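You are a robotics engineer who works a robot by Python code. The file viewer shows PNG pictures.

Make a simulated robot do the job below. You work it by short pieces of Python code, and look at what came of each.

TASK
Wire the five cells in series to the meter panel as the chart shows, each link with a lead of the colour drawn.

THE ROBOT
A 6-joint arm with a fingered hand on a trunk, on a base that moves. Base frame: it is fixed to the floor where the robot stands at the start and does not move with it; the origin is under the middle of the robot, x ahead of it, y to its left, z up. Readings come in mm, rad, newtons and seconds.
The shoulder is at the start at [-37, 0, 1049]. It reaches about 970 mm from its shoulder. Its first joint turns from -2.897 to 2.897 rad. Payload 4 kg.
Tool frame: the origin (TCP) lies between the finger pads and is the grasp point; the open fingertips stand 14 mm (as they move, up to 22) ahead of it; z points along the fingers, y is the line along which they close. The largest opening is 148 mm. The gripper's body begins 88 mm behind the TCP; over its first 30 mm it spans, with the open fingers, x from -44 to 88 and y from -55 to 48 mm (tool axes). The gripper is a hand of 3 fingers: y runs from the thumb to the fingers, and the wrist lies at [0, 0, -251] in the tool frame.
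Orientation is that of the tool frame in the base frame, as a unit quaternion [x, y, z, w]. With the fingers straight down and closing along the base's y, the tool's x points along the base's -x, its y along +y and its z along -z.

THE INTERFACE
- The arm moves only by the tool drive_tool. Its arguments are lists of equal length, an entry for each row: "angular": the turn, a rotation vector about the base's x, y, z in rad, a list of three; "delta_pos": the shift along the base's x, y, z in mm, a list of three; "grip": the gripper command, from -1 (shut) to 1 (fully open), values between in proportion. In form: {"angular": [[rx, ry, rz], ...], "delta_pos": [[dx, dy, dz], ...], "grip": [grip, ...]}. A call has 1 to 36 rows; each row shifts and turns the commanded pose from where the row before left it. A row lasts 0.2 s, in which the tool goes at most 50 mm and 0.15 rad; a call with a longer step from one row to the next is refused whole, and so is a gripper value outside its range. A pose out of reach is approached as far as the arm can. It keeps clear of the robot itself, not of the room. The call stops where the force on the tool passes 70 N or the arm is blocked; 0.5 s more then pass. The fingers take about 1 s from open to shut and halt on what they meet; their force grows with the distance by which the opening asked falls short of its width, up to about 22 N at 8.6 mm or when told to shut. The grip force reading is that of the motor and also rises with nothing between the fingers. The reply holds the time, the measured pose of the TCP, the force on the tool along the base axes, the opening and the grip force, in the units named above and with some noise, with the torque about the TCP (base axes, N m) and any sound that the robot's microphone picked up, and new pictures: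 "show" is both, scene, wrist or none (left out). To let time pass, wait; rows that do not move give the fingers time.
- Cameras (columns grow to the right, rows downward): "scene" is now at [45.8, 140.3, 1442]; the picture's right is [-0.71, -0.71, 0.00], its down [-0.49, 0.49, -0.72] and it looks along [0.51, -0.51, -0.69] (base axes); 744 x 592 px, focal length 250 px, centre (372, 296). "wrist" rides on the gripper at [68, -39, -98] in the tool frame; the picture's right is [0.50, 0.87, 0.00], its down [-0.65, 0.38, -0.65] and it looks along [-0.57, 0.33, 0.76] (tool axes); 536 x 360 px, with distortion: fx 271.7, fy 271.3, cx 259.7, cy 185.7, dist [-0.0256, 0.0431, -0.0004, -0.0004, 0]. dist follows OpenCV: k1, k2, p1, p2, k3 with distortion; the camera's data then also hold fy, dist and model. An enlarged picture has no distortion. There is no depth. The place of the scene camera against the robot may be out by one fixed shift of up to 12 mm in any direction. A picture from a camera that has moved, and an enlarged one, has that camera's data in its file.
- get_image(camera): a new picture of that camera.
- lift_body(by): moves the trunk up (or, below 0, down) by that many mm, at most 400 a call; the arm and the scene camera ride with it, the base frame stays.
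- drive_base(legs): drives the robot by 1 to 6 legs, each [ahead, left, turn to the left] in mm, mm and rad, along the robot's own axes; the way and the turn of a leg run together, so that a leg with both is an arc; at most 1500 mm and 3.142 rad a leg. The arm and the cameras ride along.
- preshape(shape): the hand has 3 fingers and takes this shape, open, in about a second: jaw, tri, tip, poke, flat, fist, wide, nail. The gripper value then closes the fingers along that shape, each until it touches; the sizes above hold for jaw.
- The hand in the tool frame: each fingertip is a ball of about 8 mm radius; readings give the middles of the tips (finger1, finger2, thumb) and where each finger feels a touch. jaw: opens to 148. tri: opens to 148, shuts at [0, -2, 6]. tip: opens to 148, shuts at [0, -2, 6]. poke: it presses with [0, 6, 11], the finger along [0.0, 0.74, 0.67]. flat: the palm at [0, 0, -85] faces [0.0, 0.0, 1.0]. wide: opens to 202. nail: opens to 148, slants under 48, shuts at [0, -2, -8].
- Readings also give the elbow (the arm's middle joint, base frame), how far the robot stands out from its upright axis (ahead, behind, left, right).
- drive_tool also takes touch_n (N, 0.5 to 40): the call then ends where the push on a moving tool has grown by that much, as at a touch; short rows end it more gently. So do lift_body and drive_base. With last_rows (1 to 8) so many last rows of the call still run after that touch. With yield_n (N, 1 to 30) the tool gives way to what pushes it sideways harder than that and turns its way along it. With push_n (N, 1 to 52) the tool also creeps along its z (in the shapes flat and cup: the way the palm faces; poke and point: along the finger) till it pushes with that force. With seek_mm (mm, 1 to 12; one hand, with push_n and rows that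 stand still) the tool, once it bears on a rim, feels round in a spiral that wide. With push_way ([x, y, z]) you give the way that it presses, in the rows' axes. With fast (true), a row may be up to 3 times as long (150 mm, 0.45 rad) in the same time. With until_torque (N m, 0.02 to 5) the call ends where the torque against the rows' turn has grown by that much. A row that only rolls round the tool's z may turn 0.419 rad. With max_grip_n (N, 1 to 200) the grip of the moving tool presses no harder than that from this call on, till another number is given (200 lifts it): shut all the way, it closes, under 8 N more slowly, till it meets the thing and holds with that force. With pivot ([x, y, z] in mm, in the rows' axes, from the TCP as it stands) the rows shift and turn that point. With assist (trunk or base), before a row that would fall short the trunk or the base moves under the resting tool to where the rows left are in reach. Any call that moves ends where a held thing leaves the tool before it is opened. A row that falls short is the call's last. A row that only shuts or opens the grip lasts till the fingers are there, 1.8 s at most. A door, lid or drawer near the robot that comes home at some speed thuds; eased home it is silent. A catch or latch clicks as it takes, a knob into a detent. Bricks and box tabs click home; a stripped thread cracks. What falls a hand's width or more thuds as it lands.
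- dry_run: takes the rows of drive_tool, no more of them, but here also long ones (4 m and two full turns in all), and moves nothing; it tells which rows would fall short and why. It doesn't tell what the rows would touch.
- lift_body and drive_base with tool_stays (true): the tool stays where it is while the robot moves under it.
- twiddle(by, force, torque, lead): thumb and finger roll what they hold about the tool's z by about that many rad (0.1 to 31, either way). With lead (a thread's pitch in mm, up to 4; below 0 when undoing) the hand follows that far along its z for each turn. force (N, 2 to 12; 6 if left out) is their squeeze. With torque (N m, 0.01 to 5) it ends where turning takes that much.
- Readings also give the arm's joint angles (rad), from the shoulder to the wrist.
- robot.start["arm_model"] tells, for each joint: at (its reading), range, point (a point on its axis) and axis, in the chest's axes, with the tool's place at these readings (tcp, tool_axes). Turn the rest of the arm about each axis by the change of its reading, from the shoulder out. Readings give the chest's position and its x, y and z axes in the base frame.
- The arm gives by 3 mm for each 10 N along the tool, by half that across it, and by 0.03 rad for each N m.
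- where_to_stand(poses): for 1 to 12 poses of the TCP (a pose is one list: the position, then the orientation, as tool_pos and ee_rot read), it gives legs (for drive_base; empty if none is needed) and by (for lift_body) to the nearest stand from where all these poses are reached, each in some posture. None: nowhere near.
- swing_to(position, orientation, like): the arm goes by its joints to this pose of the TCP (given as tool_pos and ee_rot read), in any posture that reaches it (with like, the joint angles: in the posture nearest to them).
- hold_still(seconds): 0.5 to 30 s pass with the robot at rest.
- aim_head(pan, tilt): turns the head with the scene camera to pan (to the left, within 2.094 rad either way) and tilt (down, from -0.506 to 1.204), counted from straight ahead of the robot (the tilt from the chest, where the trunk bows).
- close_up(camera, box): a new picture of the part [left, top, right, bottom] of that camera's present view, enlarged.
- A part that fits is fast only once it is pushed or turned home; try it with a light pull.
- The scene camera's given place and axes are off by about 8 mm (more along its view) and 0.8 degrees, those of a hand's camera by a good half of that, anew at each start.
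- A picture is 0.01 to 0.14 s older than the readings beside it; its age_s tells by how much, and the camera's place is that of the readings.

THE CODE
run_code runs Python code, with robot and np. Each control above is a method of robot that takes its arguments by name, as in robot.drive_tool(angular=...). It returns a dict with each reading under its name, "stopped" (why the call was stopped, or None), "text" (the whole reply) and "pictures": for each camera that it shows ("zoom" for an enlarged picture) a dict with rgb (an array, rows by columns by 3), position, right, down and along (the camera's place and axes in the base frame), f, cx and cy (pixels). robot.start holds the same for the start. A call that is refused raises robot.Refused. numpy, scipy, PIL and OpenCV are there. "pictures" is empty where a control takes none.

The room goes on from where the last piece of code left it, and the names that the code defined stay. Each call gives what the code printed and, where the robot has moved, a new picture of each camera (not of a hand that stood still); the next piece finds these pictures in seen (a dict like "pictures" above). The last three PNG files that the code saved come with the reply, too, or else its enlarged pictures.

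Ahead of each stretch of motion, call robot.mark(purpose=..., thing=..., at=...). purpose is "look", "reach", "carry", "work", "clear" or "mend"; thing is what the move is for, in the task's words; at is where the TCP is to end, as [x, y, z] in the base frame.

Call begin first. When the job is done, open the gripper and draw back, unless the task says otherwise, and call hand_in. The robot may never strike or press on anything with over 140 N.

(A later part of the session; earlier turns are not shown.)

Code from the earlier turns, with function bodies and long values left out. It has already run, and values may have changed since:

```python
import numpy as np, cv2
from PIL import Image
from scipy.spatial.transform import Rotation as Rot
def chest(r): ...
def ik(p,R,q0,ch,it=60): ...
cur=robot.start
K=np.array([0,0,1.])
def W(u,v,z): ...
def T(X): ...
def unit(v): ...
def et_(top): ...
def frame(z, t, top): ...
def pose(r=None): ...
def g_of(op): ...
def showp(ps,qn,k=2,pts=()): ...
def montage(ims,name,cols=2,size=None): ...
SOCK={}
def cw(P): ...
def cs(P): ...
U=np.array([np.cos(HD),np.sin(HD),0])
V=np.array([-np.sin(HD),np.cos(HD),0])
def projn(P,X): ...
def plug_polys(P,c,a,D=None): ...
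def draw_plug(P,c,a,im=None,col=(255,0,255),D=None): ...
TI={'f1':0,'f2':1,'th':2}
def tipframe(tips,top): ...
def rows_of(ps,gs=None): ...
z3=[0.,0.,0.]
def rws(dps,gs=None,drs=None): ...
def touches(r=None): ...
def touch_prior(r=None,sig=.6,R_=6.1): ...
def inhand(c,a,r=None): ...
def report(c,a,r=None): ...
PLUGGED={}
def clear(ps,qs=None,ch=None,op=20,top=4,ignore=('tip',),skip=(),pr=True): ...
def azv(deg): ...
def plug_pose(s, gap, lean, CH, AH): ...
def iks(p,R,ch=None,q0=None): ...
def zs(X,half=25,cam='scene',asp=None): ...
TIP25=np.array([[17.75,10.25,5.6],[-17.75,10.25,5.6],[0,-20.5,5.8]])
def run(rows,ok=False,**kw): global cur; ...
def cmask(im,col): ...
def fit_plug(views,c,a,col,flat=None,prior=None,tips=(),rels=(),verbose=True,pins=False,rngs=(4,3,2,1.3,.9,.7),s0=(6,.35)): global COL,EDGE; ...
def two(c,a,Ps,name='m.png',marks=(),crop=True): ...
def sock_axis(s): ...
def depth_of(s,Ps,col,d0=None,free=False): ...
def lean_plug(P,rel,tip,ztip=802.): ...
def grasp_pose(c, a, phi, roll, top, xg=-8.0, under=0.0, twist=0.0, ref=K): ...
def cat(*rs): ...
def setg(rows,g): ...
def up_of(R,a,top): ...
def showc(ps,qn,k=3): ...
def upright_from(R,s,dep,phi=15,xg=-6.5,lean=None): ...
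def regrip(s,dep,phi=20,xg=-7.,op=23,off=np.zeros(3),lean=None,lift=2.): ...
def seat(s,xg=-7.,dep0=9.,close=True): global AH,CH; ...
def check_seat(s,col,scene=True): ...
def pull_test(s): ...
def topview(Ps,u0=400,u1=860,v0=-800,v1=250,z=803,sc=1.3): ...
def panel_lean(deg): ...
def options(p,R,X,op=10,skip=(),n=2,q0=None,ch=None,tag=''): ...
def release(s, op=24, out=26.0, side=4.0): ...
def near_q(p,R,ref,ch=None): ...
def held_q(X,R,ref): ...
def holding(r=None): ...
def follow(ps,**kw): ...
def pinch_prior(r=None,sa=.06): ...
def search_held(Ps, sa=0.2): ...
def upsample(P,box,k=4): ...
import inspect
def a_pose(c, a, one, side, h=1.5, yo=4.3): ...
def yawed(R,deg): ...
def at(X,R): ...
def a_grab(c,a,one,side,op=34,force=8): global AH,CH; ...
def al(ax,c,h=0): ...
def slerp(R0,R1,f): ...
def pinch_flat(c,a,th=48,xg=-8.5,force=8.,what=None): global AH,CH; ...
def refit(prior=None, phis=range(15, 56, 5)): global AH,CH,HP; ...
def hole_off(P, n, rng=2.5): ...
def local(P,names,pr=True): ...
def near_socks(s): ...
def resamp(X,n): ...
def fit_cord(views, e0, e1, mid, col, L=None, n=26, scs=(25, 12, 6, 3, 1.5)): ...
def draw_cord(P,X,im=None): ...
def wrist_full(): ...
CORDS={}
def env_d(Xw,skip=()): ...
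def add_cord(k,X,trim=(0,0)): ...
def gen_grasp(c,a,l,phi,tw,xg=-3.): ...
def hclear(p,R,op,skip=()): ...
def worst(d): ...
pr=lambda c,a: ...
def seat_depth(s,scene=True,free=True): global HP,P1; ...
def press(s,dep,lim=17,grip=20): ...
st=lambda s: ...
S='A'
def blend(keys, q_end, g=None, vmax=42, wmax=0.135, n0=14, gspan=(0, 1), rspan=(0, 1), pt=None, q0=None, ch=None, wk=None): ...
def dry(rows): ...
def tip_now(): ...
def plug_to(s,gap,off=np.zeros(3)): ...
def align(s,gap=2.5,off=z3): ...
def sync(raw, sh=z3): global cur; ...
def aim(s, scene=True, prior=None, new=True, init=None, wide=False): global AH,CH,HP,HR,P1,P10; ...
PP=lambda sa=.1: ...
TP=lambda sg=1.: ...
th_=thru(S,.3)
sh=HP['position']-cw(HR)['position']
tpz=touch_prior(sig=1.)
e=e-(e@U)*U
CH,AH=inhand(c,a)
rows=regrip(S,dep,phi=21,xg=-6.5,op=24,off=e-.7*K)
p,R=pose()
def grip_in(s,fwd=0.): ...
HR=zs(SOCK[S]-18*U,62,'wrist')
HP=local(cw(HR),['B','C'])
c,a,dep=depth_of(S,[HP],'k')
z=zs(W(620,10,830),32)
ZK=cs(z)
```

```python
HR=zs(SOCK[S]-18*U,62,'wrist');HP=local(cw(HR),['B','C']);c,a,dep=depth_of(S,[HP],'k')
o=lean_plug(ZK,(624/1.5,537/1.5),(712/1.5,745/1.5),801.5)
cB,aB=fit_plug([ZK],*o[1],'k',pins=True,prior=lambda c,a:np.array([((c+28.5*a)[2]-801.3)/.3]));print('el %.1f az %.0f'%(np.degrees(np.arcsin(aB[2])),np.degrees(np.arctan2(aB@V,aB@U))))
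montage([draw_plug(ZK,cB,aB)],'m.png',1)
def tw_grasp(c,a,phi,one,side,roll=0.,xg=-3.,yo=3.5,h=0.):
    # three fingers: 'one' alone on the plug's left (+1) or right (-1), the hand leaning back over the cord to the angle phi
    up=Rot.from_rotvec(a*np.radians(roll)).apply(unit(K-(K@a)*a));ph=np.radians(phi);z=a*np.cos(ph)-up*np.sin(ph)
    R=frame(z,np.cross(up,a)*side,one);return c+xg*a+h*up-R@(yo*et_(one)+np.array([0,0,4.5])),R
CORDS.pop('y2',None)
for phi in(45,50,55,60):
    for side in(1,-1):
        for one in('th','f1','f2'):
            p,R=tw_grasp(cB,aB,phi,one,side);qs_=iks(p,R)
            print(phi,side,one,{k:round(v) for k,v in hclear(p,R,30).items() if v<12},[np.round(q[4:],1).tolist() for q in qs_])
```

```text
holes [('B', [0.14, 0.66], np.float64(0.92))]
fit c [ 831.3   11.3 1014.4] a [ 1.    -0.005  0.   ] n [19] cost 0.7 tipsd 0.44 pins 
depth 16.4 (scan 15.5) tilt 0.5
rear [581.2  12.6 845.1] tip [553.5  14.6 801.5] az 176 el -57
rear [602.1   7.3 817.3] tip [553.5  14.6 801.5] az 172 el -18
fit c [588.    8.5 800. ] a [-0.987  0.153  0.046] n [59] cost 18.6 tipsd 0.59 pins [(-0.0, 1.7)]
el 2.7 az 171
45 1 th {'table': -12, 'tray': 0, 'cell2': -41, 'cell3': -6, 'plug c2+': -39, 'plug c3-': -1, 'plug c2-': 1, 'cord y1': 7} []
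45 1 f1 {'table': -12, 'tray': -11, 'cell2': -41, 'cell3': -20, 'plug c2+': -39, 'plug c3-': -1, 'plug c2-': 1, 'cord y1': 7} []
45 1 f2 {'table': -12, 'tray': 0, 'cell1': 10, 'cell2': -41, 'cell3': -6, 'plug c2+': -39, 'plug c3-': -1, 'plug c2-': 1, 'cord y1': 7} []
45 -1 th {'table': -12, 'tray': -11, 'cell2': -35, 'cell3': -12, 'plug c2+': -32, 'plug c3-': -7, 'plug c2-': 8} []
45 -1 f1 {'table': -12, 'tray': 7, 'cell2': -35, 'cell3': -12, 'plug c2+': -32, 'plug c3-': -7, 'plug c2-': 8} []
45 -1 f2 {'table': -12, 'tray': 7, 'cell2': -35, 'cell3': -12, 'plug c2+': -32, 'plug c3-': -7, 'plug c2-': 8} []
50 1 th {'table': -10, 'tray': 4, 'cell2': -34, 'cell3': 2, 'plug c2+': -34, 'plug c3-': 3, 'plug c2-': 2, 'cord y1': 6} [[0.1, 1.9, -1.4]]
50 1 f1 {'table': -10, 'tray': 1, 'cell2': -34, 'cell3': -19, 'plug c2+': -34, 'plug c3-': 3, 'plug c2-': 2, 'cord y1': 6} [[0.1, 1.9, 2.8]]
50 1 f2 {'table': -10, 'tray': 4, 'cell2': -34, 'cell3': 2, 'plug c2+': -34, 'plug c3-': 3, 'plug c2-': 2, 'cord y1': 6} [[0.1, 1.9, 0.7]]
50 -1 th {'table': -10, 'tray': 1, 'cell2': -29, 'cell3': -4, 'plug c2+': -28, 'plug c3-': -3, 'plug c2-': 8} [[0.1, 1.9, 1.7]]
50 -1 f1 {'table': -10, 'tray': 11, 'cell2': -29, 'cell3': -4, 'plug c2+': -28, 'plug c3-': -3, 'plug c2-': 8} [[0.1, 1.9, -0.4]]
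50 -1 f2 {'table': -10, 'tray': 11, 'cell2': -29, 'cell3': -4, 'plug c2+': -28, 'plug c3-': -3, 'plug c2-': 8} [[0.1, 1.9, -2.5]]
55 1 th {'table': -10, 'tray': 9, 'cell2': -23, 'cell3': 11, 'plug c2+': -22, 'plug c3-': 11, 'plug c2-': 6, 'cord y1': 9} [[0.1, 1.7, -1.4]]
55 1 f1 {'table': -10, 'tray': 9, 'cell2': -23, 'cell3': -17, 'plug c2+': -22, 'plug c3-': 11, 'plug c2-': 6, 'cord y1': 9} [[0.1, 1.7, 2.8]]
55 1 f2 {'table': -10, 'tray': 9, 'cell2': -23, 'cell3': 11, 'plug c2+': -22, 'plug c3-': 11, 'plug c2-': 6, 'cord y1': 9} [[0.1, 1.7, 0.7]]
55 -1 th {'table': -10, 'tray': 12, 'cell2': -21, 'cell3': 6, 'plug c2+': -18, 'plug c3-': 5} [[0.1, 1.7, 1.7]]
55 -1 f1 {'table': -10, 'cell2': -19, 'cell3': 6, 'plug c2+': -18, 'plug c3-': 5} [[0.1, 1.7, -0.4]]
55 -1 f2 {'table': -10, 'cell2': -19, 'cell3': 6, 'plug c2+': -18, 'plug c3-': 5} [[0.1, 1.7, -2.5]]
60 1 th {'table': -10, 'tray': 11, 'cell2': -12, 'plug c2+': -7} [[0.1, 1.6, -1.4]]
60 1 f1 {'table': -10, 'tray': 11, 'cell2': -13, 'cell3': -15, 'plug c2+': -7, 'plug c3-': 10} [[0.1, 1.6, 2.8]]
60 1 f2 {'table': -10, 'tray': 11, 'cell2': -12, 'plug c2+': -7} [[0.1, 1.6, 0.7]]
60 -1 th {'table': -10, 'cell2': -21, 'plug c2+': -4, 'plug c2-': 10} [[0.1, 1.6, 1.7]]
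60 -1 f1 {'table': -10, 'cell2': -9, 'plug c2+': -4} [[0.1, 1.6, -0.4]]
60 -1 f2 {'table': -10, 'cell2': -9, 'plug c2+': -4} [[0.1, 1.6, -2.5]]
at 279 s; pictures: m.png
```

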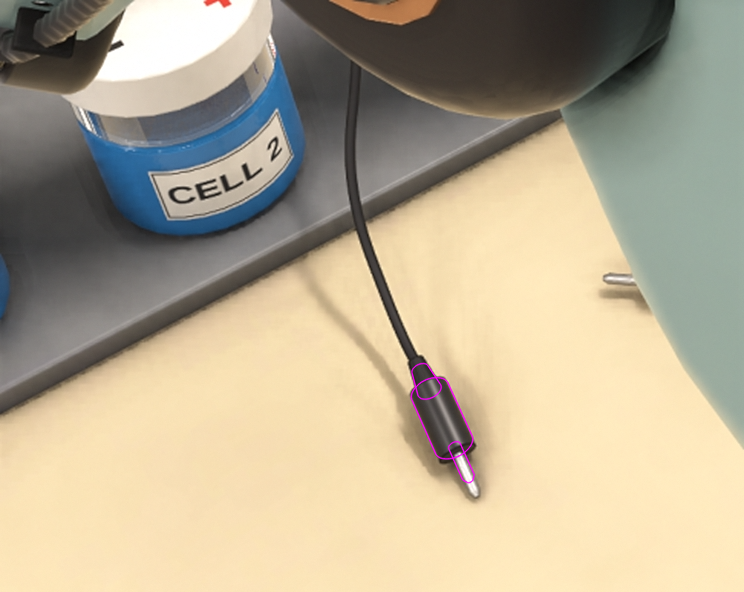

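```python
cB,aB=o[1];print(T(cB),T(aB));montage([draw_plug(ZK,cB,aB)],'m.png',1)
for phi in(40,45,50,55):
    for side in(1,-1):
        for one in('th','f1','f2'):
            p,R=tw_grasp(cB,aB,phi,one,side);qs_=iks(p,R)
            print(phi,side,one,{k:round(v) for k,v in hclear(p,R,30).items() if v<14},[np.round(q[[1,3,4,5,6]],1).tolist() for q in qs_])
```

```text
[580.5  10.6 810.3] [-0.9  0.1 -0.3]
40 1 th {'table': -8, 'cell2': -1, 'plug c2+': 6} [[0.9, 1.0, 0.1, 1.6, -1.4]]
40 1 f1 {'table': -8, 'cell2': -5, 'cell3': -8, 'plug c2+': 6, 'plug c3-': 13} [[0.9, 1.0, 0.1, 1.6, 2.8]]
40 1 f2 {'table': -8, 'cell2': 0, 'plug c2+': 6} [[0.9, 1.0, 0.1, 1.6, 0.7]]
40 -1 th {'table': -8, 'cell2': -21, 'plug c2+': 3, 'plug c2-': 7} [[0.9, 1.0, 0.1, 1.6, 1.7]]
40 -1 f1 {'table': -8, 'cell2': 3, 'plug c2+': 8} [[0.9, 1.0, 0.1, 1.6, -0.4]]
40 -1 f2 {'table': -8, 'cell2': -1, 'plug c2+': 8} [[0.9, 1.0, 0.1, 1.6, -2.5]]
45 1 th {'table': -8, 'cell2': 10} [[0.9, 1.2, 0.1, 1.4, -1.4]]
45 1 f1 {'table': -8, 'cell2': 6, 'cell3': -5} [[0.9, 1.2, 0.1, 1.4, 2.8]]
45 1 f2 {'table': -8, 'cell2': 11} [[0.9, 1.2, 0.1, 1.4, 0.7]]
45 -1 th {'table': -8, 'cell2': -21, 'plug c2+': 9, 'plug c2-': 9} [[0.9, 1.2, 0.1, 1.4, 1.7]]
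45 -1 f1 {'table': -8, 'cell2': 14} [[0.9, 1.2, 0.1, 1.4, -0.4]]
45 -1 f2 {'table': -8, 'cell2': 9} [[0.9, 1.2, 0.1, 1.4, -2.5]]
50 1 th {'table': -6} [[0.8, 1.3, 0.1, 1.3, -1.4]]
50 1 f1 {'table': -6, 'cell3': -1} [[0.8, 1.3, 0.1, 1.3, 2.8]]
50 1 f2 {'table': -6} [[0.8, 1.3, 0.1, 1.3, 0.7]]
50 -1 th {'table': -6, 'cell2': -21, 'plug c2-': 8} [[0.8, 1.3, 0.1, 1.3, 1.7]]
50 -1 f1 {'table': -6} [[0.8, 1.3, 0.1, 1.3, -0.4]]
50 -1 f2 {'table': -6} [[0.8, 1.3, 0.1, 1.3, -2.5]]
55 1 th {'table': -4} [[0.7, 1.4, 0.1, 1.2, -1.4]]
55 1 f1 {'table': -4, 'cell3': 4} [[0.7, 1.4, 0.1, 1.2, 2.8]]
55 1 f2 {'table': -4} [[0.7, 1.4, 0.1, 1.2, 0.7]]
55 -1 th {'table': -4, 'cell2': -21, 'plug c2-': 12} [[0.7, 1.4, 0.1, 1.2, 1.7]]
55 -1 f1 {'table': -4} [[0.7, 1.4, 0.1, 1.2, -0.4]]
55 -1 f2 {'table': -4} [[0.7, 1.4, 0.1, 1.2, -2.5]]
at 279 s; pictures: m.png
```

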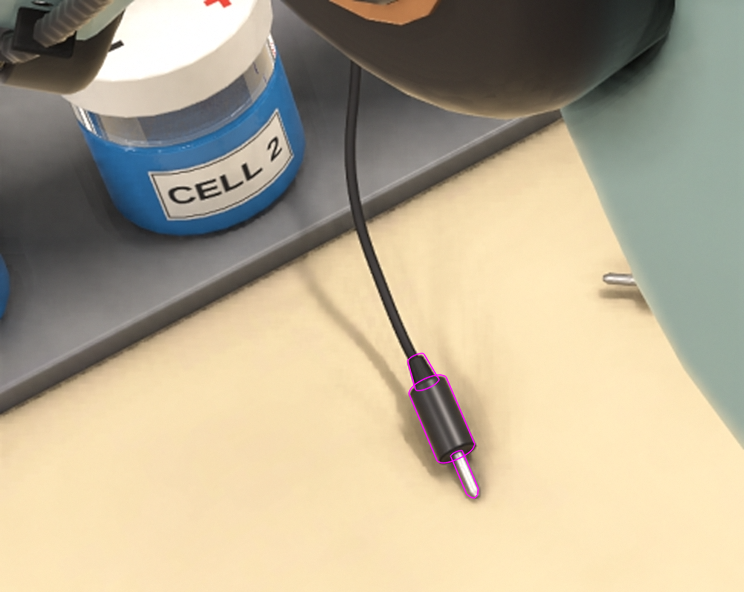

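```python
TOP='th';pg,Rg=grasp_pose(cB,aB,46,0,'th',xg=-7.5,under=0.);print({k:round(v) for k,v in hclear(pg,Rg,25).items() if v<20});options(pg,Rg,cB,op=25,n=2)
add_cord('k',np.array([SOCK['A']-36*U,W(770,8,1003),W(735,0,960),W(705,-10,900),W(670,-5,850),W(630,3,826),cB-23*aB]),trim=(0,25))
p0,R0=pose();l=up_of(R0,U,'th');p1=p0-32*U+20*l;q1=ik(p1,R0,cur['joint angles'],chest(cur))[0]
clear([(p0+(p1-p0)*f,R0) for f in(.15,.3,.5,.7,1)],op=28)
ph=pg+38*K-14*U;qe=near_q(ph,Rg,[0,.8,0,1.2,.1,1.4,.1]);print(qe,q1)
for qe_ in iks(ph,Rg):
  rows,ps,qn=blend([W(715,50,1050),W(625,45,1005),W(572,22,915)],qe_,g=g_of(25),q0=q1,wmax=.14,rspan=(.15,.92));showp(ps,qn);cl=clear(ps,qn,op=28,top=5)
```

```text
{'table': 3, 'cell2': 19}
 [0.1  0.83 0.   1.19 0.09 1.4  0.13] sight (-5, 'fin') [('table', (14, 'fin', 0)), ('cell2', (19, 'palm', 0))]
clear [('panel', (3, 'tip', 0)), ('plug A', (5, 'tip', 2)), ('cord k', (9, 'tip', 2)), ('cord y1', (19, 'fin', 4))]
[0.1 0.7 0.  1.3 0.1 1.4 0.1] [-0.1  0.5  0.   1.8 -2.3  0.8 -1.4]
0 [ 792.   28. 1029.] z [ 0.93 -0.28 -0.22] q [-0.11  0.49  0.    1.75 -2.35  0.78 -1.44]
2 [ 748.   43. 1046.] z [ 0.94 -0.25 -0.25] q [-0.15  0.37  0.    1.9  -2.35  0.78 -1.44]
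4 [ 725.   50. 1050.] z [ 0.91 -0.31 -0.27] q [-0.21  0.33  0.    1.93 -2.17  0.83 -1.33]
6 [ 706.   50. 1050.] z [ 0.87 -0.39 -0.31] q [-0.26  0.32  0.    1.93 -1.98  0.88 -1.21]
8 [ 686.   50. 1043.] z [ 0.8  -0.47 -0.36] q [-0.3   0.31  0.    1.91 -1.79  0.93 -1.08]
10 [ 666.   49. 1034.] z [ 0.73 -0.54 -0.43] q [-0.34  0.31  0.    1.88 -1.6   0.98 -0.96]
12 [ 647.   46. 1023.] z [ 0.63 -0.59 -0.5 ] q [-0.35  0.32  0.    1.84 -1.42  1.02 -0.84]
14 [ 632.   46. 1011.] z [ 0.52 -0.62 -0.58] q [-0.36  0.34  0.    1.78 -1.24  1.07 -0.73]
16 [619.  44. 999.] z [ 0.4  -0.64 -0.66] q [-0.35  0.36  0.    1.71 -1.07  1.12 -0.62]
18 [607.  41. 986.] z [ 0.28 -0.62 -0.73] q [-0.32  0.39  0.    1.65 -0.9   1.16 -0.51]
20 [596.  37. 972.] z [ 0.14 -0.58 -0.8 ] q [-0.27  0.42  0.    1.58 -0.74  1.2  -0.4 ]
22 [586.  33. 956.] z [ 0.01 -0.51 -0.86] q [-0.22  0.45  0.    1.52 -0.58  1.24 -0.3 ]
24 [578.  28. 940.] z [-0.12 -0.41 -0.9 ] q [-0.15  0.49  0.    1.46 -0.42  1.29 -0.2 ]
26 [573.  24. 924.] z [-0.23 -0.29 -0.93] q [-0.08  0.54  0.    1.4  -0.26  1.33 -0.09]
28 [571.  20. 908.] z [-0.32 -0.14 -0.94] q [-0.01  0.59  0.    1.35 -0.1   1.37  0.01]
30 [568.  20. 896.] z [-0.39  0.02 -0.92] q [0.07 0.64 0.   1.31 0.06 1.41 0.11]
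32 [569.  10. 859.] z [-0.44  0.07 -0.9 ] q [0.1  0.73 0.   1.26 0.09 1.42 0.13]
clear [('cord k', (12, 'tip', 0)), ('plug A', (15, 'tip', 0)), ('cord y1', (19, 'fin', 0)), ('panel', (30, 'tip', 0)), ('plug c2-', (44, 'fin', 0))]
at 279 s; pictures: none, as the robot has not moved
```

```python
rows,ps,qn=blend([W(715,45,1055),W(625,35,1005),W(572,18,915)],qe,g=g_of(25),q0=q1,wmax=.145,rspan=(.1,.92),wk=[(-1.7,.55,-1.3),(-.6,.6,-.35)]);showp(ps,qn,3);cl=clear(ps,qn,op=28,top=5)
d=p1-p0;al_=cat(rws([d*.12,d*.36,d*.52],[g_of(28)]*3),setg(rows,g_of(25)));al_['grip'][3:6]=[g_of(28)]*3
if dry(al_) and min(x[1][0] for x in cl)>3:
    robot.mark(purpose='clear',thing='plug in socket A',at=[float(x) for x in p1])
    run(rws([z3],[g_of(29)]),ok=True)
    robot.mark(purpose='reach',thing='second black plug, for cell 1 minus',at=[float(x) for x in pg])
    run(al_)
    Pw=cw(zs(cB,70,'wrist'));ZL=cs(zs(W(700,10,920),55));montage([cv2.resize(draw_plug(Pw,cB,aB),None,fx=1.38,fy=1.38,interpolation=cv2.INTER_CUBIC),ZL['rgb']],'m.png',2)
```

```text
0 [ 792.   28. 1029.] z [ 0.93 -0.28 -0.22] q [-0.11  0.49  0.    1.75 -2.35  0.78 -1.44]
3 [ 745.   42. 1051.] z [ 0.91 -0.27 -0.32] q [-0.16  0.34  0.    1.87 -2.18  0.7  -1.42]
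6 [ 717.   45. 1055.] z [ 0.84 -0.27 -0.47] q [-0.18  0.25  0.    1.88 -1.85  0.57 -1.35]
9 [ 689.   43. 1049.] z [ 0.77 -0.28 -0.57] q [-0.19  0.19  0.    1.89 -1.54  0.55 -1.22]
12 [ 664.   41. 1036.] z [ 0.7  -0.29 -0.66] q [-0.19  0.17  0.    1.9  -1.3   0.56 -1.04]
15 [ 643.   38. 1021.] z [ 0.62 -0.28 -0.74] q [-0.18  0.16  0.    1.91 -1.08  0.56 -0.83]
18 [ 626.   35. 1005.] z [ 0.54 -0.26 -0.8 ] q [-0.16  0.15  0.    1.9  -0.88  0.58 -0.61]
21 [609.  31. 988.] z [ 0.45 -0.22 -0.87] q [-0.13  0.16  0.    1.9  -0.67  0.59 -0.41]
24 [591.  27. 963.] z [ 0.32 -0.19 -0.93] q [-0.09  0.2   0.    1.87 -0.45  0.66 -0.23]
27 [577.  21. 936.] z [ 0.1  -0.16 -0.98] q [-0.04  0.31  0.    1.74 -0.24  0.86 -0.08]
30 [572.  17. 910.] z [-0.18 -0.07 -0.98] q [ 0.03  0.48  0.    1.52 -0.05  1.15  0.04]
33 [571.  12. 873.] z [-0.42  0.06 -0.91] q [0.1  0.7  0.   1.28 0.09 1.42 0.13]
34 [569.  10. 859.] z [-0.44  0.07 -0.9 ] q [0.1  0.73 0.   1.26 0.09 1.42 0.13]
clear [('cord k', (12, 'tip', 0)), ('plug A', (15, 'tip', 0)), ('cord y1', (19, 'fin', 0)), ('panel', (30, 'tip', 0)), ('plug c2-', (44, 'fin', 0))]
dry: every row is in reach
t 280.3 | uvz [ 822.6   13.1 1016.7] F [-0.4 -0.7  0. ] w 29.5 gf 0.1 q [-0.07, 0.57, 0.0, 1.64, -2.38, 0.73, -1.44] 
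    stops so far 1
t 288.6 | uvz [570.4   9.3 859.2] F [0.3 0.1 0.6] w 24.3 gf 0.0 q [0.1, 0.73, 0.0, 1.26, 0.09, 1.43, 0.13] 
    stops so far 1
at 289 s; pictures: scene, wrist, m.png
```

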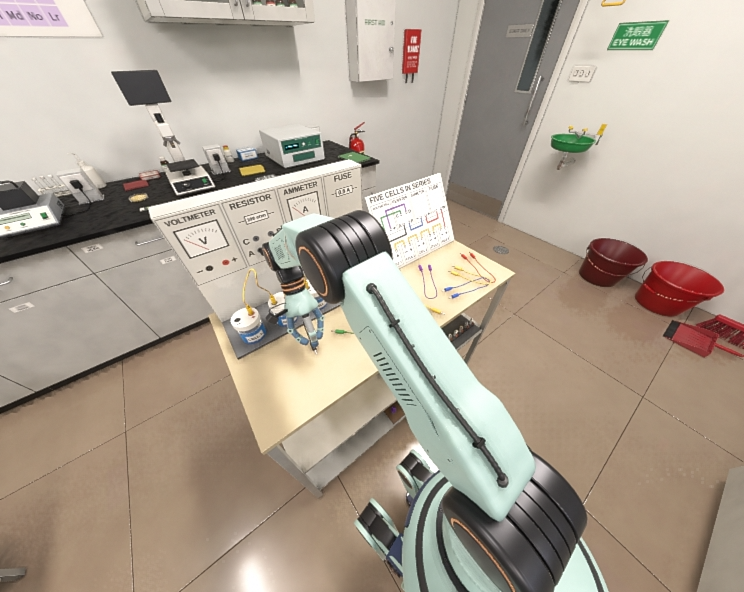

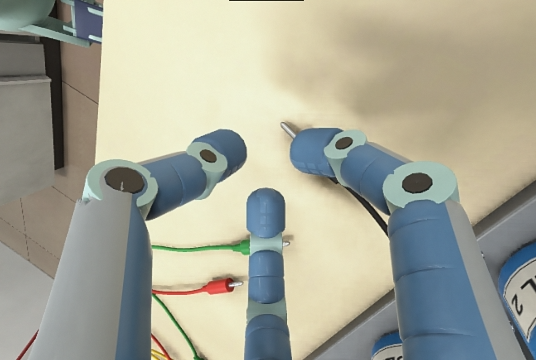

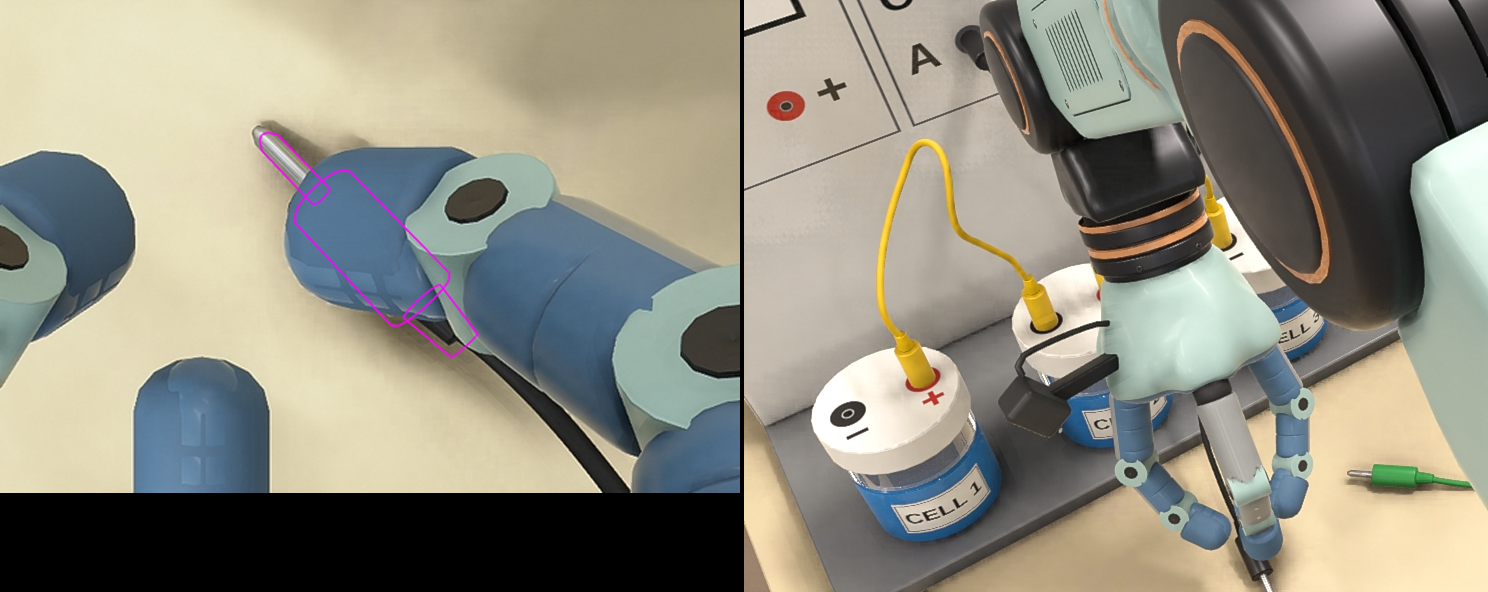

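```python
p0,R0=pose();pt_=pg+11*K-2*U
run(rows_of([(p0+(pt_-p0)*f,slerp(R0,Rg,f)) for f in(0,.25,.6,.88,1)]));touches()
Pw=cw(zs(cB,60,'wrist'));Pq=cs(zs(cB,17));t0=cB+28.7*aB
_cm=cmask if 'MORPH_CLOSE' not in inspect.getsource(cmask) else _cm
def cmask(im,col):
    m=_cm(im,col)
    if col=='k': m=cv2.morphologyEx(m.astype(np.uint8),cv2.MORPH_CLOSE,cv2.getStructuringElement(cv2.MORPH_ELLIPSE,(13,13)))>0
    return m
c,a=fit_plug([Pw],cB,aB,'k',pins=True,prior=lambda c,a:np.array([((c+28.5*a)[2]-801.5)/.5,(a[2]-aB[2])/.04]));print('el %.1f az %.0f'%(np.degrees(np.arcsin(a[2])),np.degrees(np.arctan2(a@V,a@U))));two(c,a,[Pw,Pq])
```

```text
t 289.8 | uvz [580.2  11.7 831.6] F [-0.   0.3  0. ] w 24.3 gf 0.1 q [0.1, 0.8, 0.0, 1.2, 0.1, 1.41, 0.13] 
    stops so far 1
   tipsW [array([589.4,  28.5, 821.6]), array([584.1,  -7.2, 821.7]), array([560.2,  14.7, 834.9])] touchW []
fit c [578.7   9.6 808.7] a [-0.954  0.14  -0.265] n [59] cost 10.1 tipsd 0.55 pins [(-0.0, 2.5)]
el -15.4 az 172
crop at 201 154
at 290 s; pictures: scene, wrist, m.png
```

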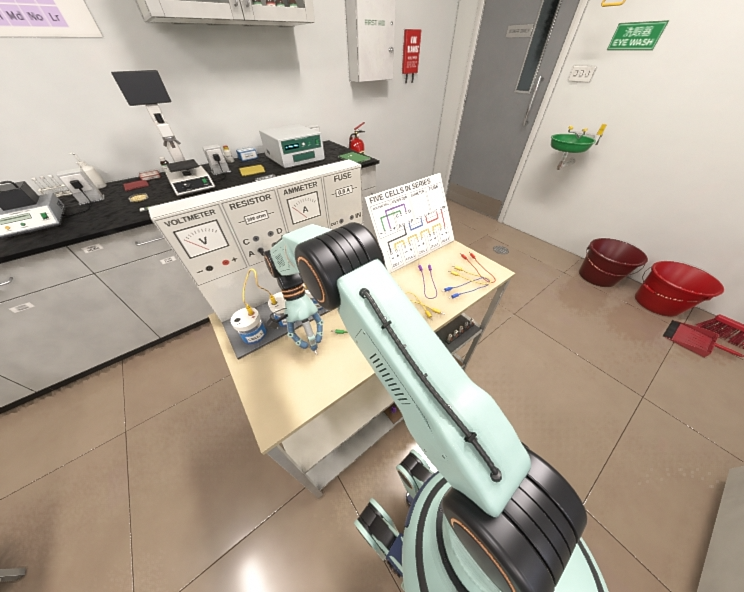

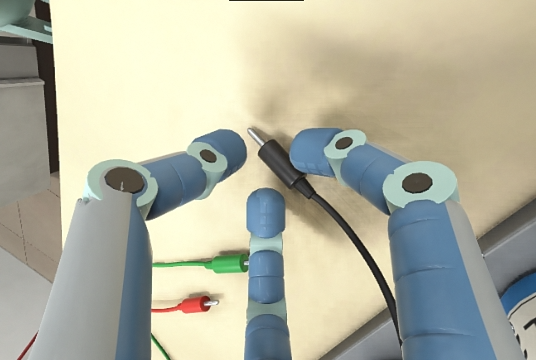

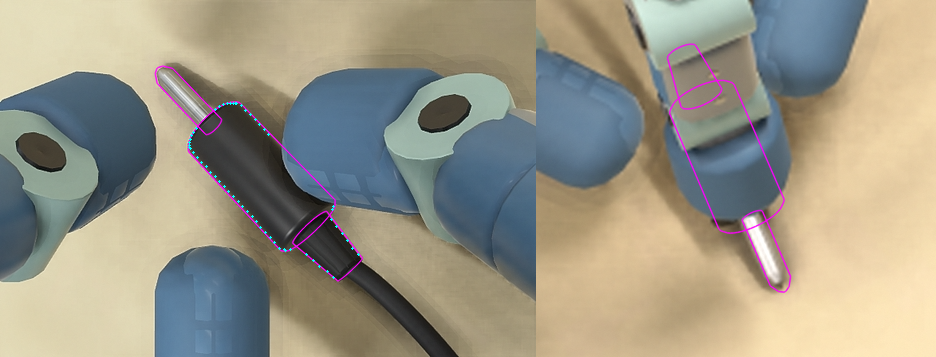

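```python
def pinch_at(c,a,xg=-8.5,force=8.,zb=809.3):
    # from just above, with the hand already turned: two tips down on the bench astride the plug, then close
    global CH,AH
    p0,R0=pose();i=TI[TOP];M,Ft=tipframe(TIP25,TOP);ah=unit([a[0],a[1],0]);tg=c+xg*a;tg[2]=zb-1.3;pp=tg-R0@M;h0=(p0-pp)[2]
    hs=[h for h in(14,9,5,1.5,-1.2,-3,-3.5,-3.5) if h<h0-2]
    run(rows_of([(p0,R0)]+[(pp+h*K,R0) for h in hs]));touches()
    Fz=cur['force'][2];dz=float(np.clip(2.2+(6.5-Fz)*.35,1,4.5))
    run(rws([-.55*dz*K,-.45*dz*K,-.2*K,z3],[g_of(18),g_of(13),g_of(9),-1]),max_grip_n=force,ok=True);touches();print(cur['fingertips'],cur['touch'])
    CH,AH=inhand(c+.5*K,a)
cB,aB=c+.7*K,a;S='c1-';pinch_at(cB,aB,xg=-8.);c,a=aim(None,scene=False,prior=PP(),wide=True)
```

```text
t 291.6 | uvz [581.4   8.7 818.6] F [-0.5 -0.4 11.9] w 23.7 gf 0.0 q [0.1, 0.83, 0.0, 1.2, 0.09, 1.39, 0.14] 
    stops so far 1
   tipsW [array([588.8,  24.8, 810.6]), array([583.7,  -8.7, 810.9]), array([561.4,  11.7, 821.8])] touchW [array([587.5,  21.1, 800.8]), array([582. ,  -5.1, 800.2]), None]
t 292.9 | uvz [580.8   7.7 815.3] F [-0.5 -0.4  5. ] w 22.3 gf 7.9 q [0.1, 0.83, 0.0, 1.2, 0.09, 1.38, 0.13] 
    stops so far 1
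   tipsW [array([586.6,  18.7, 810.5]), array([582.5,  -4.4, 809.8]), array([565.4,   9.2, 818.3])] touchW [array([585.2,  13.8, 808.8]), array([584.1,   0.8, 809.4]), array([567.6,   9.8, 812.3])]
[[11.8, 5.8, 2.5], [-11.7, 5.6, 3.4], [-0.8, -15.2, 4.1]] [[6.7, 5.9, 4.3], [-6.3, 6.5, 3.4], [0.1, -10.7, 8.6]]
fit c [579.6   8.3 808.4] a [-0.92   0.149 -0.362] n [31] cost 4.1 tipsd 1.76 pins [None]
in hand c [-0.37  2.7   5.34] a [ 0.01 -0.68  0.74] phi 42.5 az -89
    touch x -2.9 r 7.3 ang -103
    touch x -4.1 r 6.1 ang 105
    touch x 11.5 r 7.7 ang -2
at 293 s; pictures: scene, wrist, m.png
```

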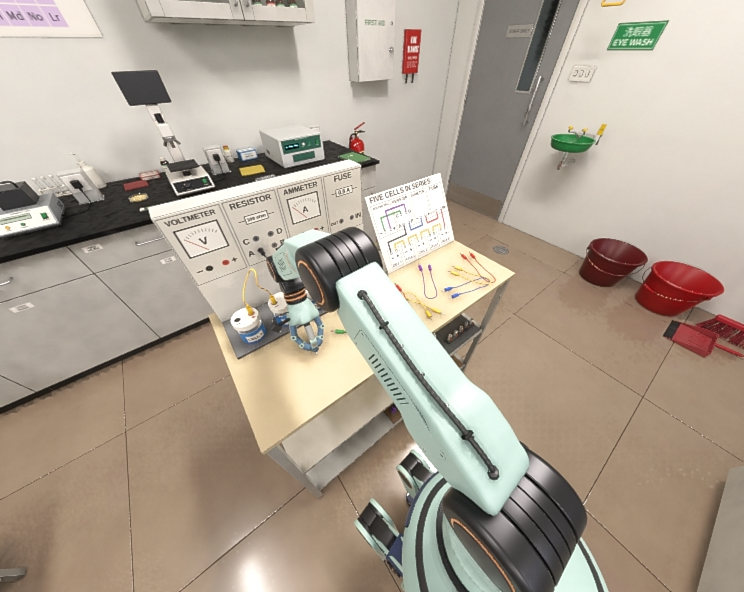

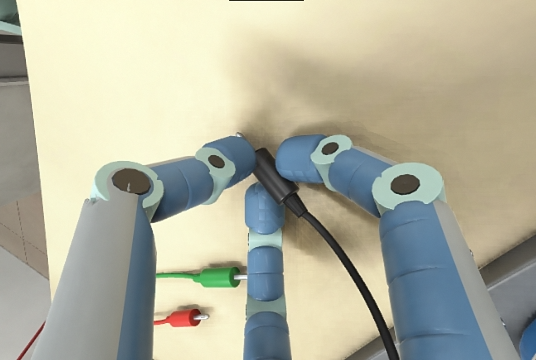

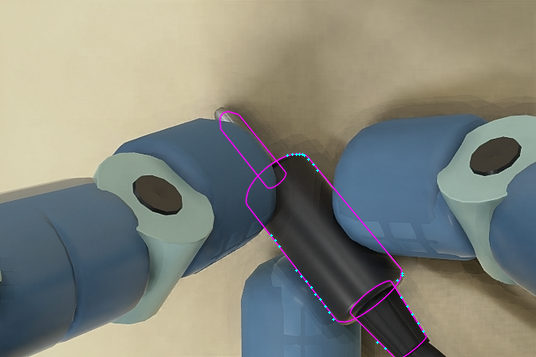

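```python
robot.mark(purpose='carry',thing='second black plug to cell 1 minus',at=[float(x) for x in SOCK[S]+45*K])
run(rws([2*K,4*K,6*K+1*U,8*K+2*U+2*V,10*K+3*U+4*V]),ok=True);touches();print(cur['fingertips'],cur['touch'])
def aim2(s=None,scene=False,prior=None):
    # coarse search of the pivot angle first
    global HR,P10,CH,AH
    p,R=pose()
    if scene: P10=cs(zs(p+R@(CH+14*AH),17))
    robot.get_image(camera='wrist');HR=zs(p+R@(CH+12*AH),60,'wrist');sync(HR);c,a=search_held([cw(HR)]);CH,AH=inhand(c,a)
    return aim(s,scene=scene,prior=prior,new=False,wide=True)
c,a=aim2(prior=TP(.9))
```

```text
t 294.4 | uvz [586.1  14.6 840.3] F [0.6 0.3 0. ] w 18.8 gf 7.9 q [0.1, 0.81, 0.0, 1.17, 0.09, 1.44, 0.15] 
    stops so far 1
   tipsW [array([590.5,  25.9, 834.7]), array([587.1,   1.9, 835.1]), array([573.3,  17. , 842.7])] touchW [array([590.1,  21.4, 835.5]), array([588.1,   7.7, 835.6]), array([576.3,  16.4, 836.5])]
[[11.8, 4.8, 3.8], [-12.4, 4.9, 3.4], [0.4, -12.8, 3.6]] [[7.3, 4.7, 3.0], [-6.5, 4.8, 2.9], [0.3, -7.3, 7.8]]
search (np.float64(43.19830333463749), 42, 6, -2)
fit c [585.2  14.3 833.4] a [-0.883  0.183 -0.432] n [40] cost 5.2 tipsd 1.24 pins [(0.1, 2.8)]
in hand c [-0.14  2.31  6.05] a [ 0.05 -0.62  0.79] phi 38.3 az -85
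    touch x -3.5 r 7.6 ang -86
    touch x -4.3 r 6.2 ang 94
    touch x 7.3 r 6.5 ang 3
at 294 s; pictures: scene, wrist, m.png
```

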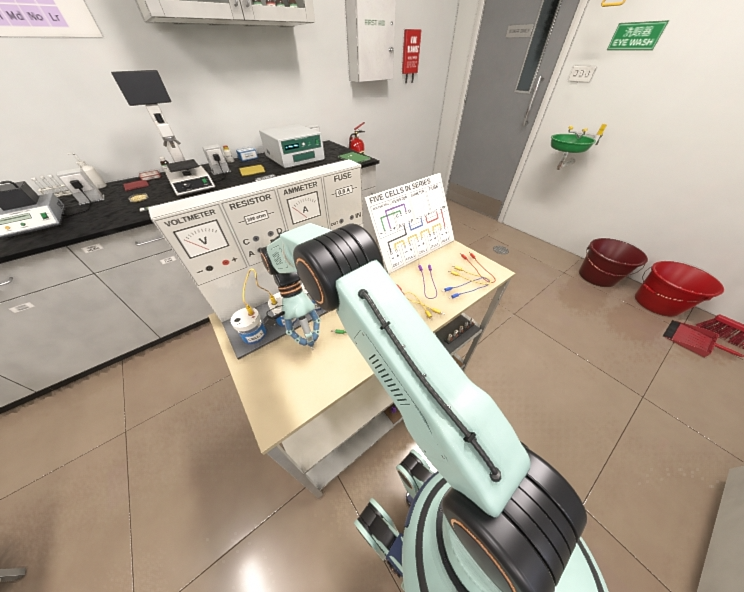

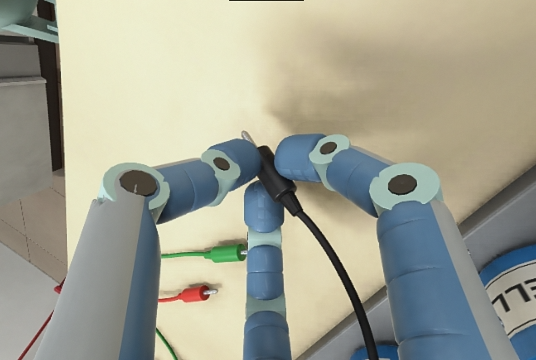

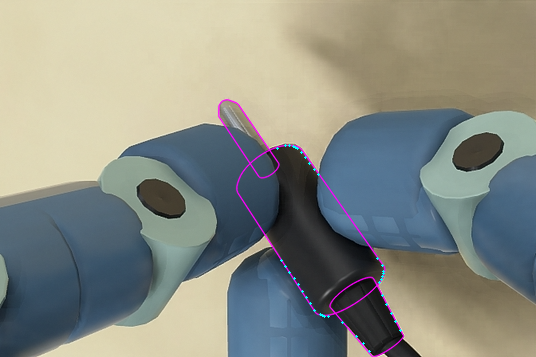

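```python
ZL=cs(zs(W(740,10,950),48));Image.fromarray(cv2.resize(ZL['rgb'],None,fx=1.4,fy=1.4,interpolation=cv2.INTER_CUBIC)).save('s3.png')
CORDS.pop('k');add_cord('y1',np.array([SOCK['c1+']+36*K,W(730,119,958),W(738,120,985),W(760,108,1015)]))
for az in(-125,-140,-155,180,150,120):
    p,R=plug_pose(S,-9,azv(az),CH,AH);options(p,R,SOCK[S]+8*K,op=14,n=1,tag='%d'%az);print('    ',{k:round(v) for k,v in hclear(p,R,14).items() if v<15})
```

```text
-125 [ 0.05  0.57  0.    1.46  0.89  0.67 -1.61] sight (7, 'fin') [('cord y1', (-8, 'fin', 0)), ('cell1', (1, 'tip', 0))]
     {'cell1': 1, 'plug c1+': 4, 'cord y1': -8}
-140 [-0.01  0.51  0.    1.58  0.89  0.43 -1.39] sight (7, 'tip') [('cord y1', (-7, 'fin', 0)), ('cell1', (1, 'tip', 0))]
     {'cell1': 1, 'plug c1+': 12, 'cord y1': -7}
-155 [-0.08  0.47  0.    1.65  0.61  0.22 -0.87] sight (-8, 'palm') [('cord y1', (-10, 'fin', 0)), ('cell1', (1, 'tip', 0))]
     {'cell1': 1, 'plug c1+': 8, 'cord y1': -10}
180 [-0.22  0.49  0.    1.63 -0.88  0.31  1.03] sight (-20, 'arm') [('cord y1', (-3, 'fin', 0)), ('cell1', (1, 'tip', 0))]
     {'cell1': 1, 'plug c1+': 4, 'cord y1': -3}
150 [-0.34  0.61  0.    1.4  -0.93  0.77  1.52] sight (-34, 'arm') [('cell1', (1, 'tip', 0)), ('plug c1+', (9, 'fin', 0))]
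     {'cell1': 1, 'plug c1+': 9, 'cord y1': 10}
120 [-0.38  0.85  0.    0.93 -0.77  1.28  1.73] sight (-61, 'arm') [('cell1', (1, 'tip', 0)), ('plug c1+', (16, 'tip', 0))]
     {'cell1': 1}
at 294 s; pictures: s3.png
```

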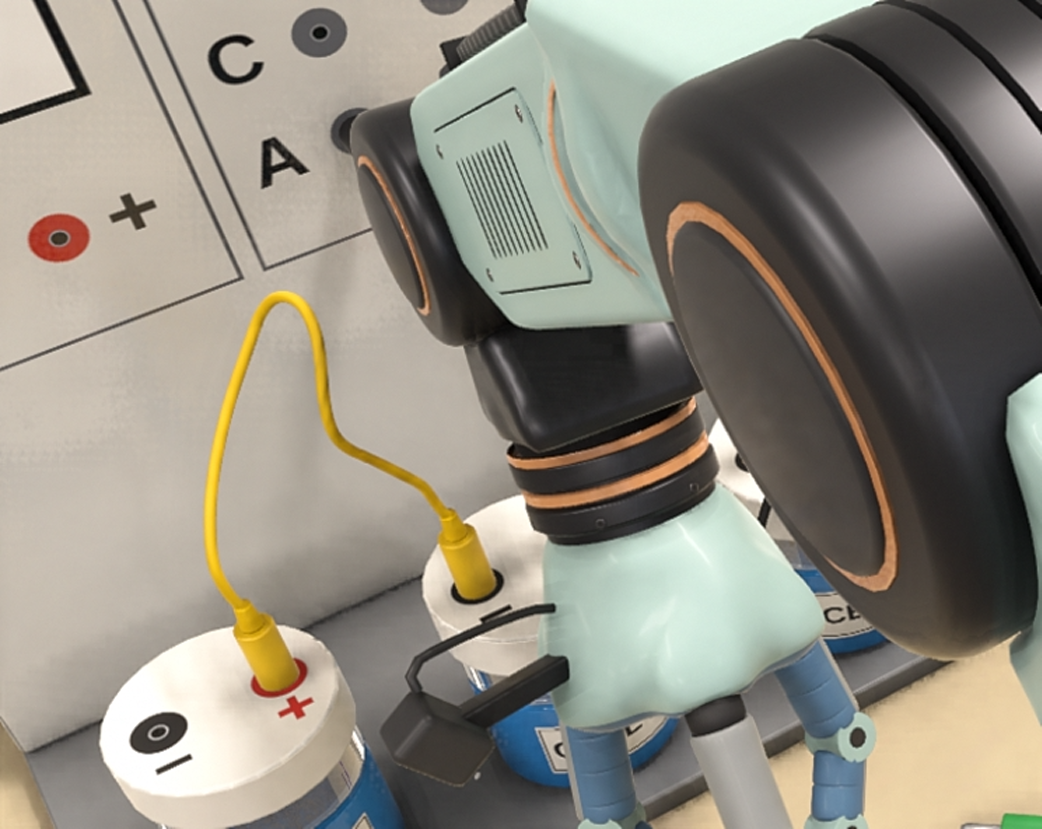

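```python
for az in(95,105,115,125):
    p,R=plug_pose(S,-9,azv(az),CH,AH);options(p,R,SOCK[S]+8*K,op=14,n=1,tag='%d'%az)
    p2,R2=upright_from(R,S,16,20,-7);options(p2,R2,SOCK[S]+8*K,op=22,n=1,tag='   upright');print('    ',{k:round(v) for k,v in hclear(p2,R2,22).items() if v<25})
p,R=plug_pose(S,10,azv(118),CH,AH);qe=near_q(p,R,[-.38,.85,0,.93,-.77,1.28,1.73])
rows,ps,qn=blend([W(610,35,885),W(640,90,945),W(695,148,958)],qe,pt=CH,vmax=30,wmax=.13,rspan=(.05,.9),wk=[(-.3,1.05,.8)]);showc(ps,qn,2);cl=clear(ps,qn,op=14,top=5);dry(rows)
```

```text
{'cell1': 4, 'plug c1+': 17, 'cord y1': 24}
105 [-0.37  1.09  0.    0.43 -0.71  1.62  1.75] sight (-29, 'arm') [('cell1', (1, 'tip', 0)), ('plug c1+', (19, 'tip', 0))]
   upright [-0.27  0.96  0.    0.58 -0.39  1.48  1.67] sight (-50, 'arm') [('cell1', (4, 'tip', 0)), ('plug c1+', (14, 'tip', 0))]
     {'cell1': 4, 'plug c1+': 14, 'cord y1': 19}
115 [-0.38  0.91  0.    0.81 -0.75  1.37  1.75] sight (-54, 'arm') [('cell1', (1, 'tip', 0)), ('plug c1+', (17, 'tip', 0))]
   upright [-0.27  0.87  0.    0.76 -0.41  1.34  1.54] sight (-44, 'arm') [('cell1', (4, 'tip', 0)), ('plug c1+', (11, 'tip', 0))]
     {'cell1': 4, 'plug c1+': 11, 'cord y1': 14}
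125 [-0.38  0.8   0.    1.03 -0.8   1.19  1.7 ] sight (-63, 'arm') [('cell1', (1, 'tip', 0)), ('plug c1+', (15, 'tip', 0))]
   upright [-0.27  0.8   0.    0.9  -0.41  1.22  1.4 ] sight (-35, 'arm') [('cell1', (4, 'tip', 0)), ('plug c1+', (8, 'fin', 0))]
     {'cell1': 4, 'plug c1+': 8, 'cord y1': 9}
0 [585.  14. 833.] [-0.88  0.18 -0.43] [0.1  0.81 0.   1.17 0.09 1.44 0.15]
2 [597.  23. 859.] [-0.83  0.16 -0.54] [0.06 0.72 0.   1.23 0.04 1.36 0.23]
4 [610.  36. 886.] [-0.69  0.12 -0.71] [-0.02  0.58  0.    1.37 -0.1   1.17  0.45]
6 [625.  63. 924.] [-0.52  0.09 -0.85] [-0.13  0.48  0.    1.45 -0.27  1.05  0.75]
8 [647. 101. 948.] [-0.36  0.07 -0.93] [-0.25  0.5   0.    1.39 -0.47  1.08  1.12]
10 [677. 136. 956.] [-0.19  0.04 -0.98] [-0.34  0.61  0.    1.22 -0.63  1.18  1.44]
12 [703. 150. 956.] [-0.05 -0.01 -1.  ] [-0.39  0.75  0.    1.02 -0.74  1.32  1.68]
14 [728. 156. 939.] [ 0. -0. -1.] [-0.38  0.86  0.    0.86 -0.76  1.34  1.71]
pin clearance [(29, 'table'), (30, 'cell1'), (45, 'plug c1+')]
clear [('plug c1+', (19, 'tip', 14)), ('cell1', (20, 'tip', 14)), ('cord y1', (20, 'tip', 14)), ('cell2', (24, 'palm', 0)), ('table', (34, 'fin', 0))]
dry: every row is in reach
at 294 s; pictures: scene, wrist
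```

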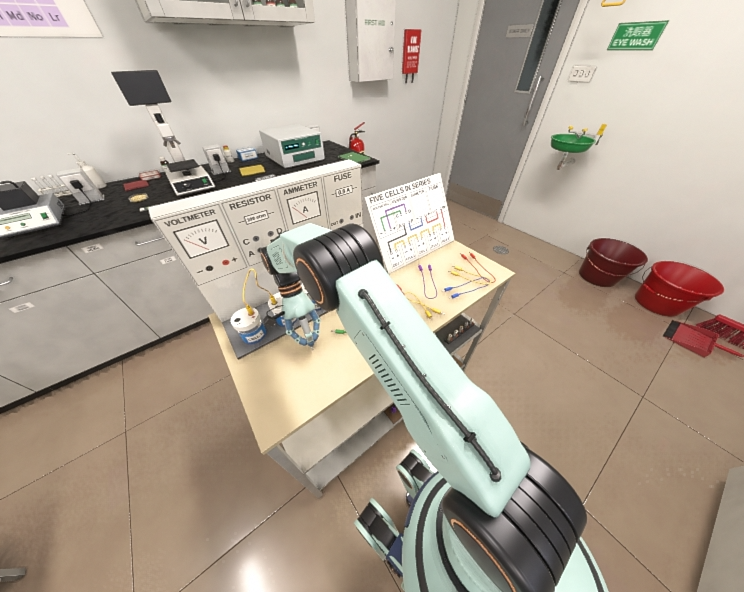

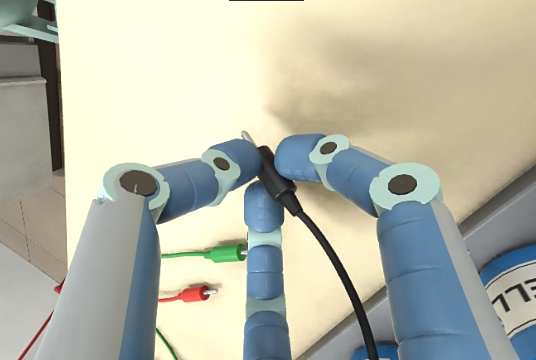

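```python
follow(ps);touches();print(cur['fingertips'],cur['touch'])
c,a=aim2(S,prior=TP(.9))
```

```text
t 297.7 | uvz [725.7 161.7 943.4] F [ 0.1 -0.5  0.1] w 20.2 gf 7.9 q [-0.38, 0.85, 0.0, 0.87, -0.76, 1.34, 1.72] 
    stops so far 1
   tipsW [array([738.8, 162.6, 943.8]), array([719.8, 149.2, 944.8]), array([721.5, 168.3, 932.6])] touchW [array([735.1, 160.6, 943.4]), array([723.8, 152.6, 944.8]), array([725.5, 163.1, 932.4])]
[[11.6, 5.4, 3.1], [-11.6, 6.5, 4.0], [0.4, -12.8, 3.6]] [[7.4, 4.8, 3.4], [-6.4, 6.0, 3.3], [1.1, -7.8, 7.8]]
search (np.float64(38.87979277134706), 72, 36, -2)
   holes [('c1-', [-0.9, -0.7], np.float64(1.99))]
fit c [728.3 155.9 941.1] a [-0.008  0.066 -0.998] n [42] cost 5.5 tipsd 1.44 pins [None]
in hand c [-0.17  2.61  5.46] a [ 0.08 -0.67  0.74] phi 42.1 az -84
    touch x -2.4 r 7.8 ang -87
    touch x -4.3 r 6.0 ang 105
    touch x 8.8 r 6.2 ang -1
tip - socket [-0.3  1.4 12.3] tilt 3.8 hand vs reading [ 0.3 -0.4  1. ]
at 298 s; pictures: scene, wrist, m.png
```

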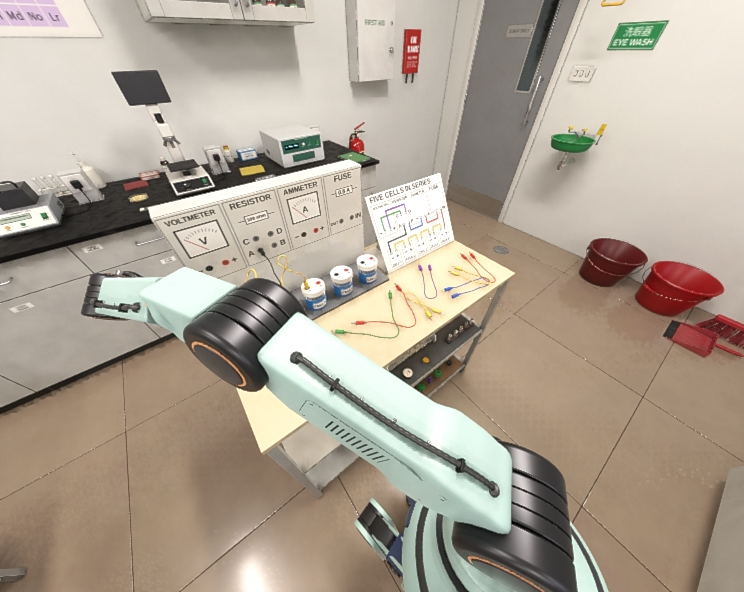

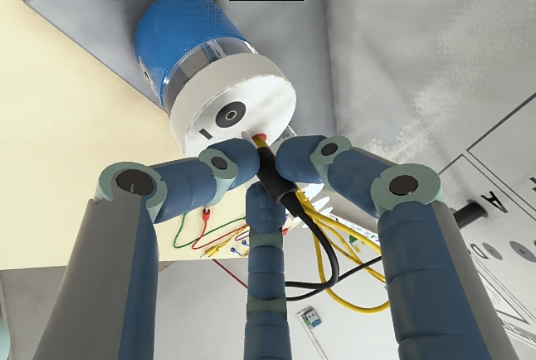

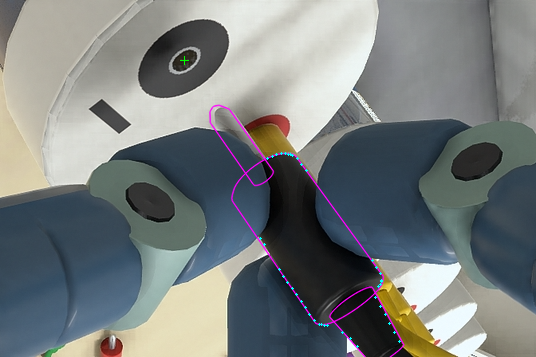

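```python
def pinview(c,a,P=None,h=70,name='m.png',marks=()):
    P=P or HP;q=projn(P,c+24*a)[0];x=int(np.clip(q[0]-h,0,P['rgb'].shape[1]-2*h));y=int(np.clip(q[1]-h,0,P['rgb'].shape[0]-2*h));ims=[]
    g=P['rgb'][y:y+2*h,x:x+2*h].astype(float);lo,hi=np.percentile(g,(15,99));g=np.clip((g-lo)/(hi-lo),0,1)**1.6*255;im=cv2.resize(g.astype(np.uint8),None,fx=4,fy=4,interpolation=cv2.INTER_CUBIC);im2=im.copy()
    for pl in plug_polys(P,c,a): cv2.polylines(im2,[(((pl-[x,y])*4+1.5)*16).astype(np.int32)],True,(255,0,255),1,cv2.LINE_AA,4)
    for X in marks: cv2.drawMarker(im2,tuple(int(v) for v in(projn(P,X)[0]-[x,y])*4+1.5),(0,255,0),0,12)
    montage([im,im2],name,2);print('crop',x,y,'x4')
pinview(c,a)
```

```text
crop 158 58 x4
at 298 s; pictures: m.png
```

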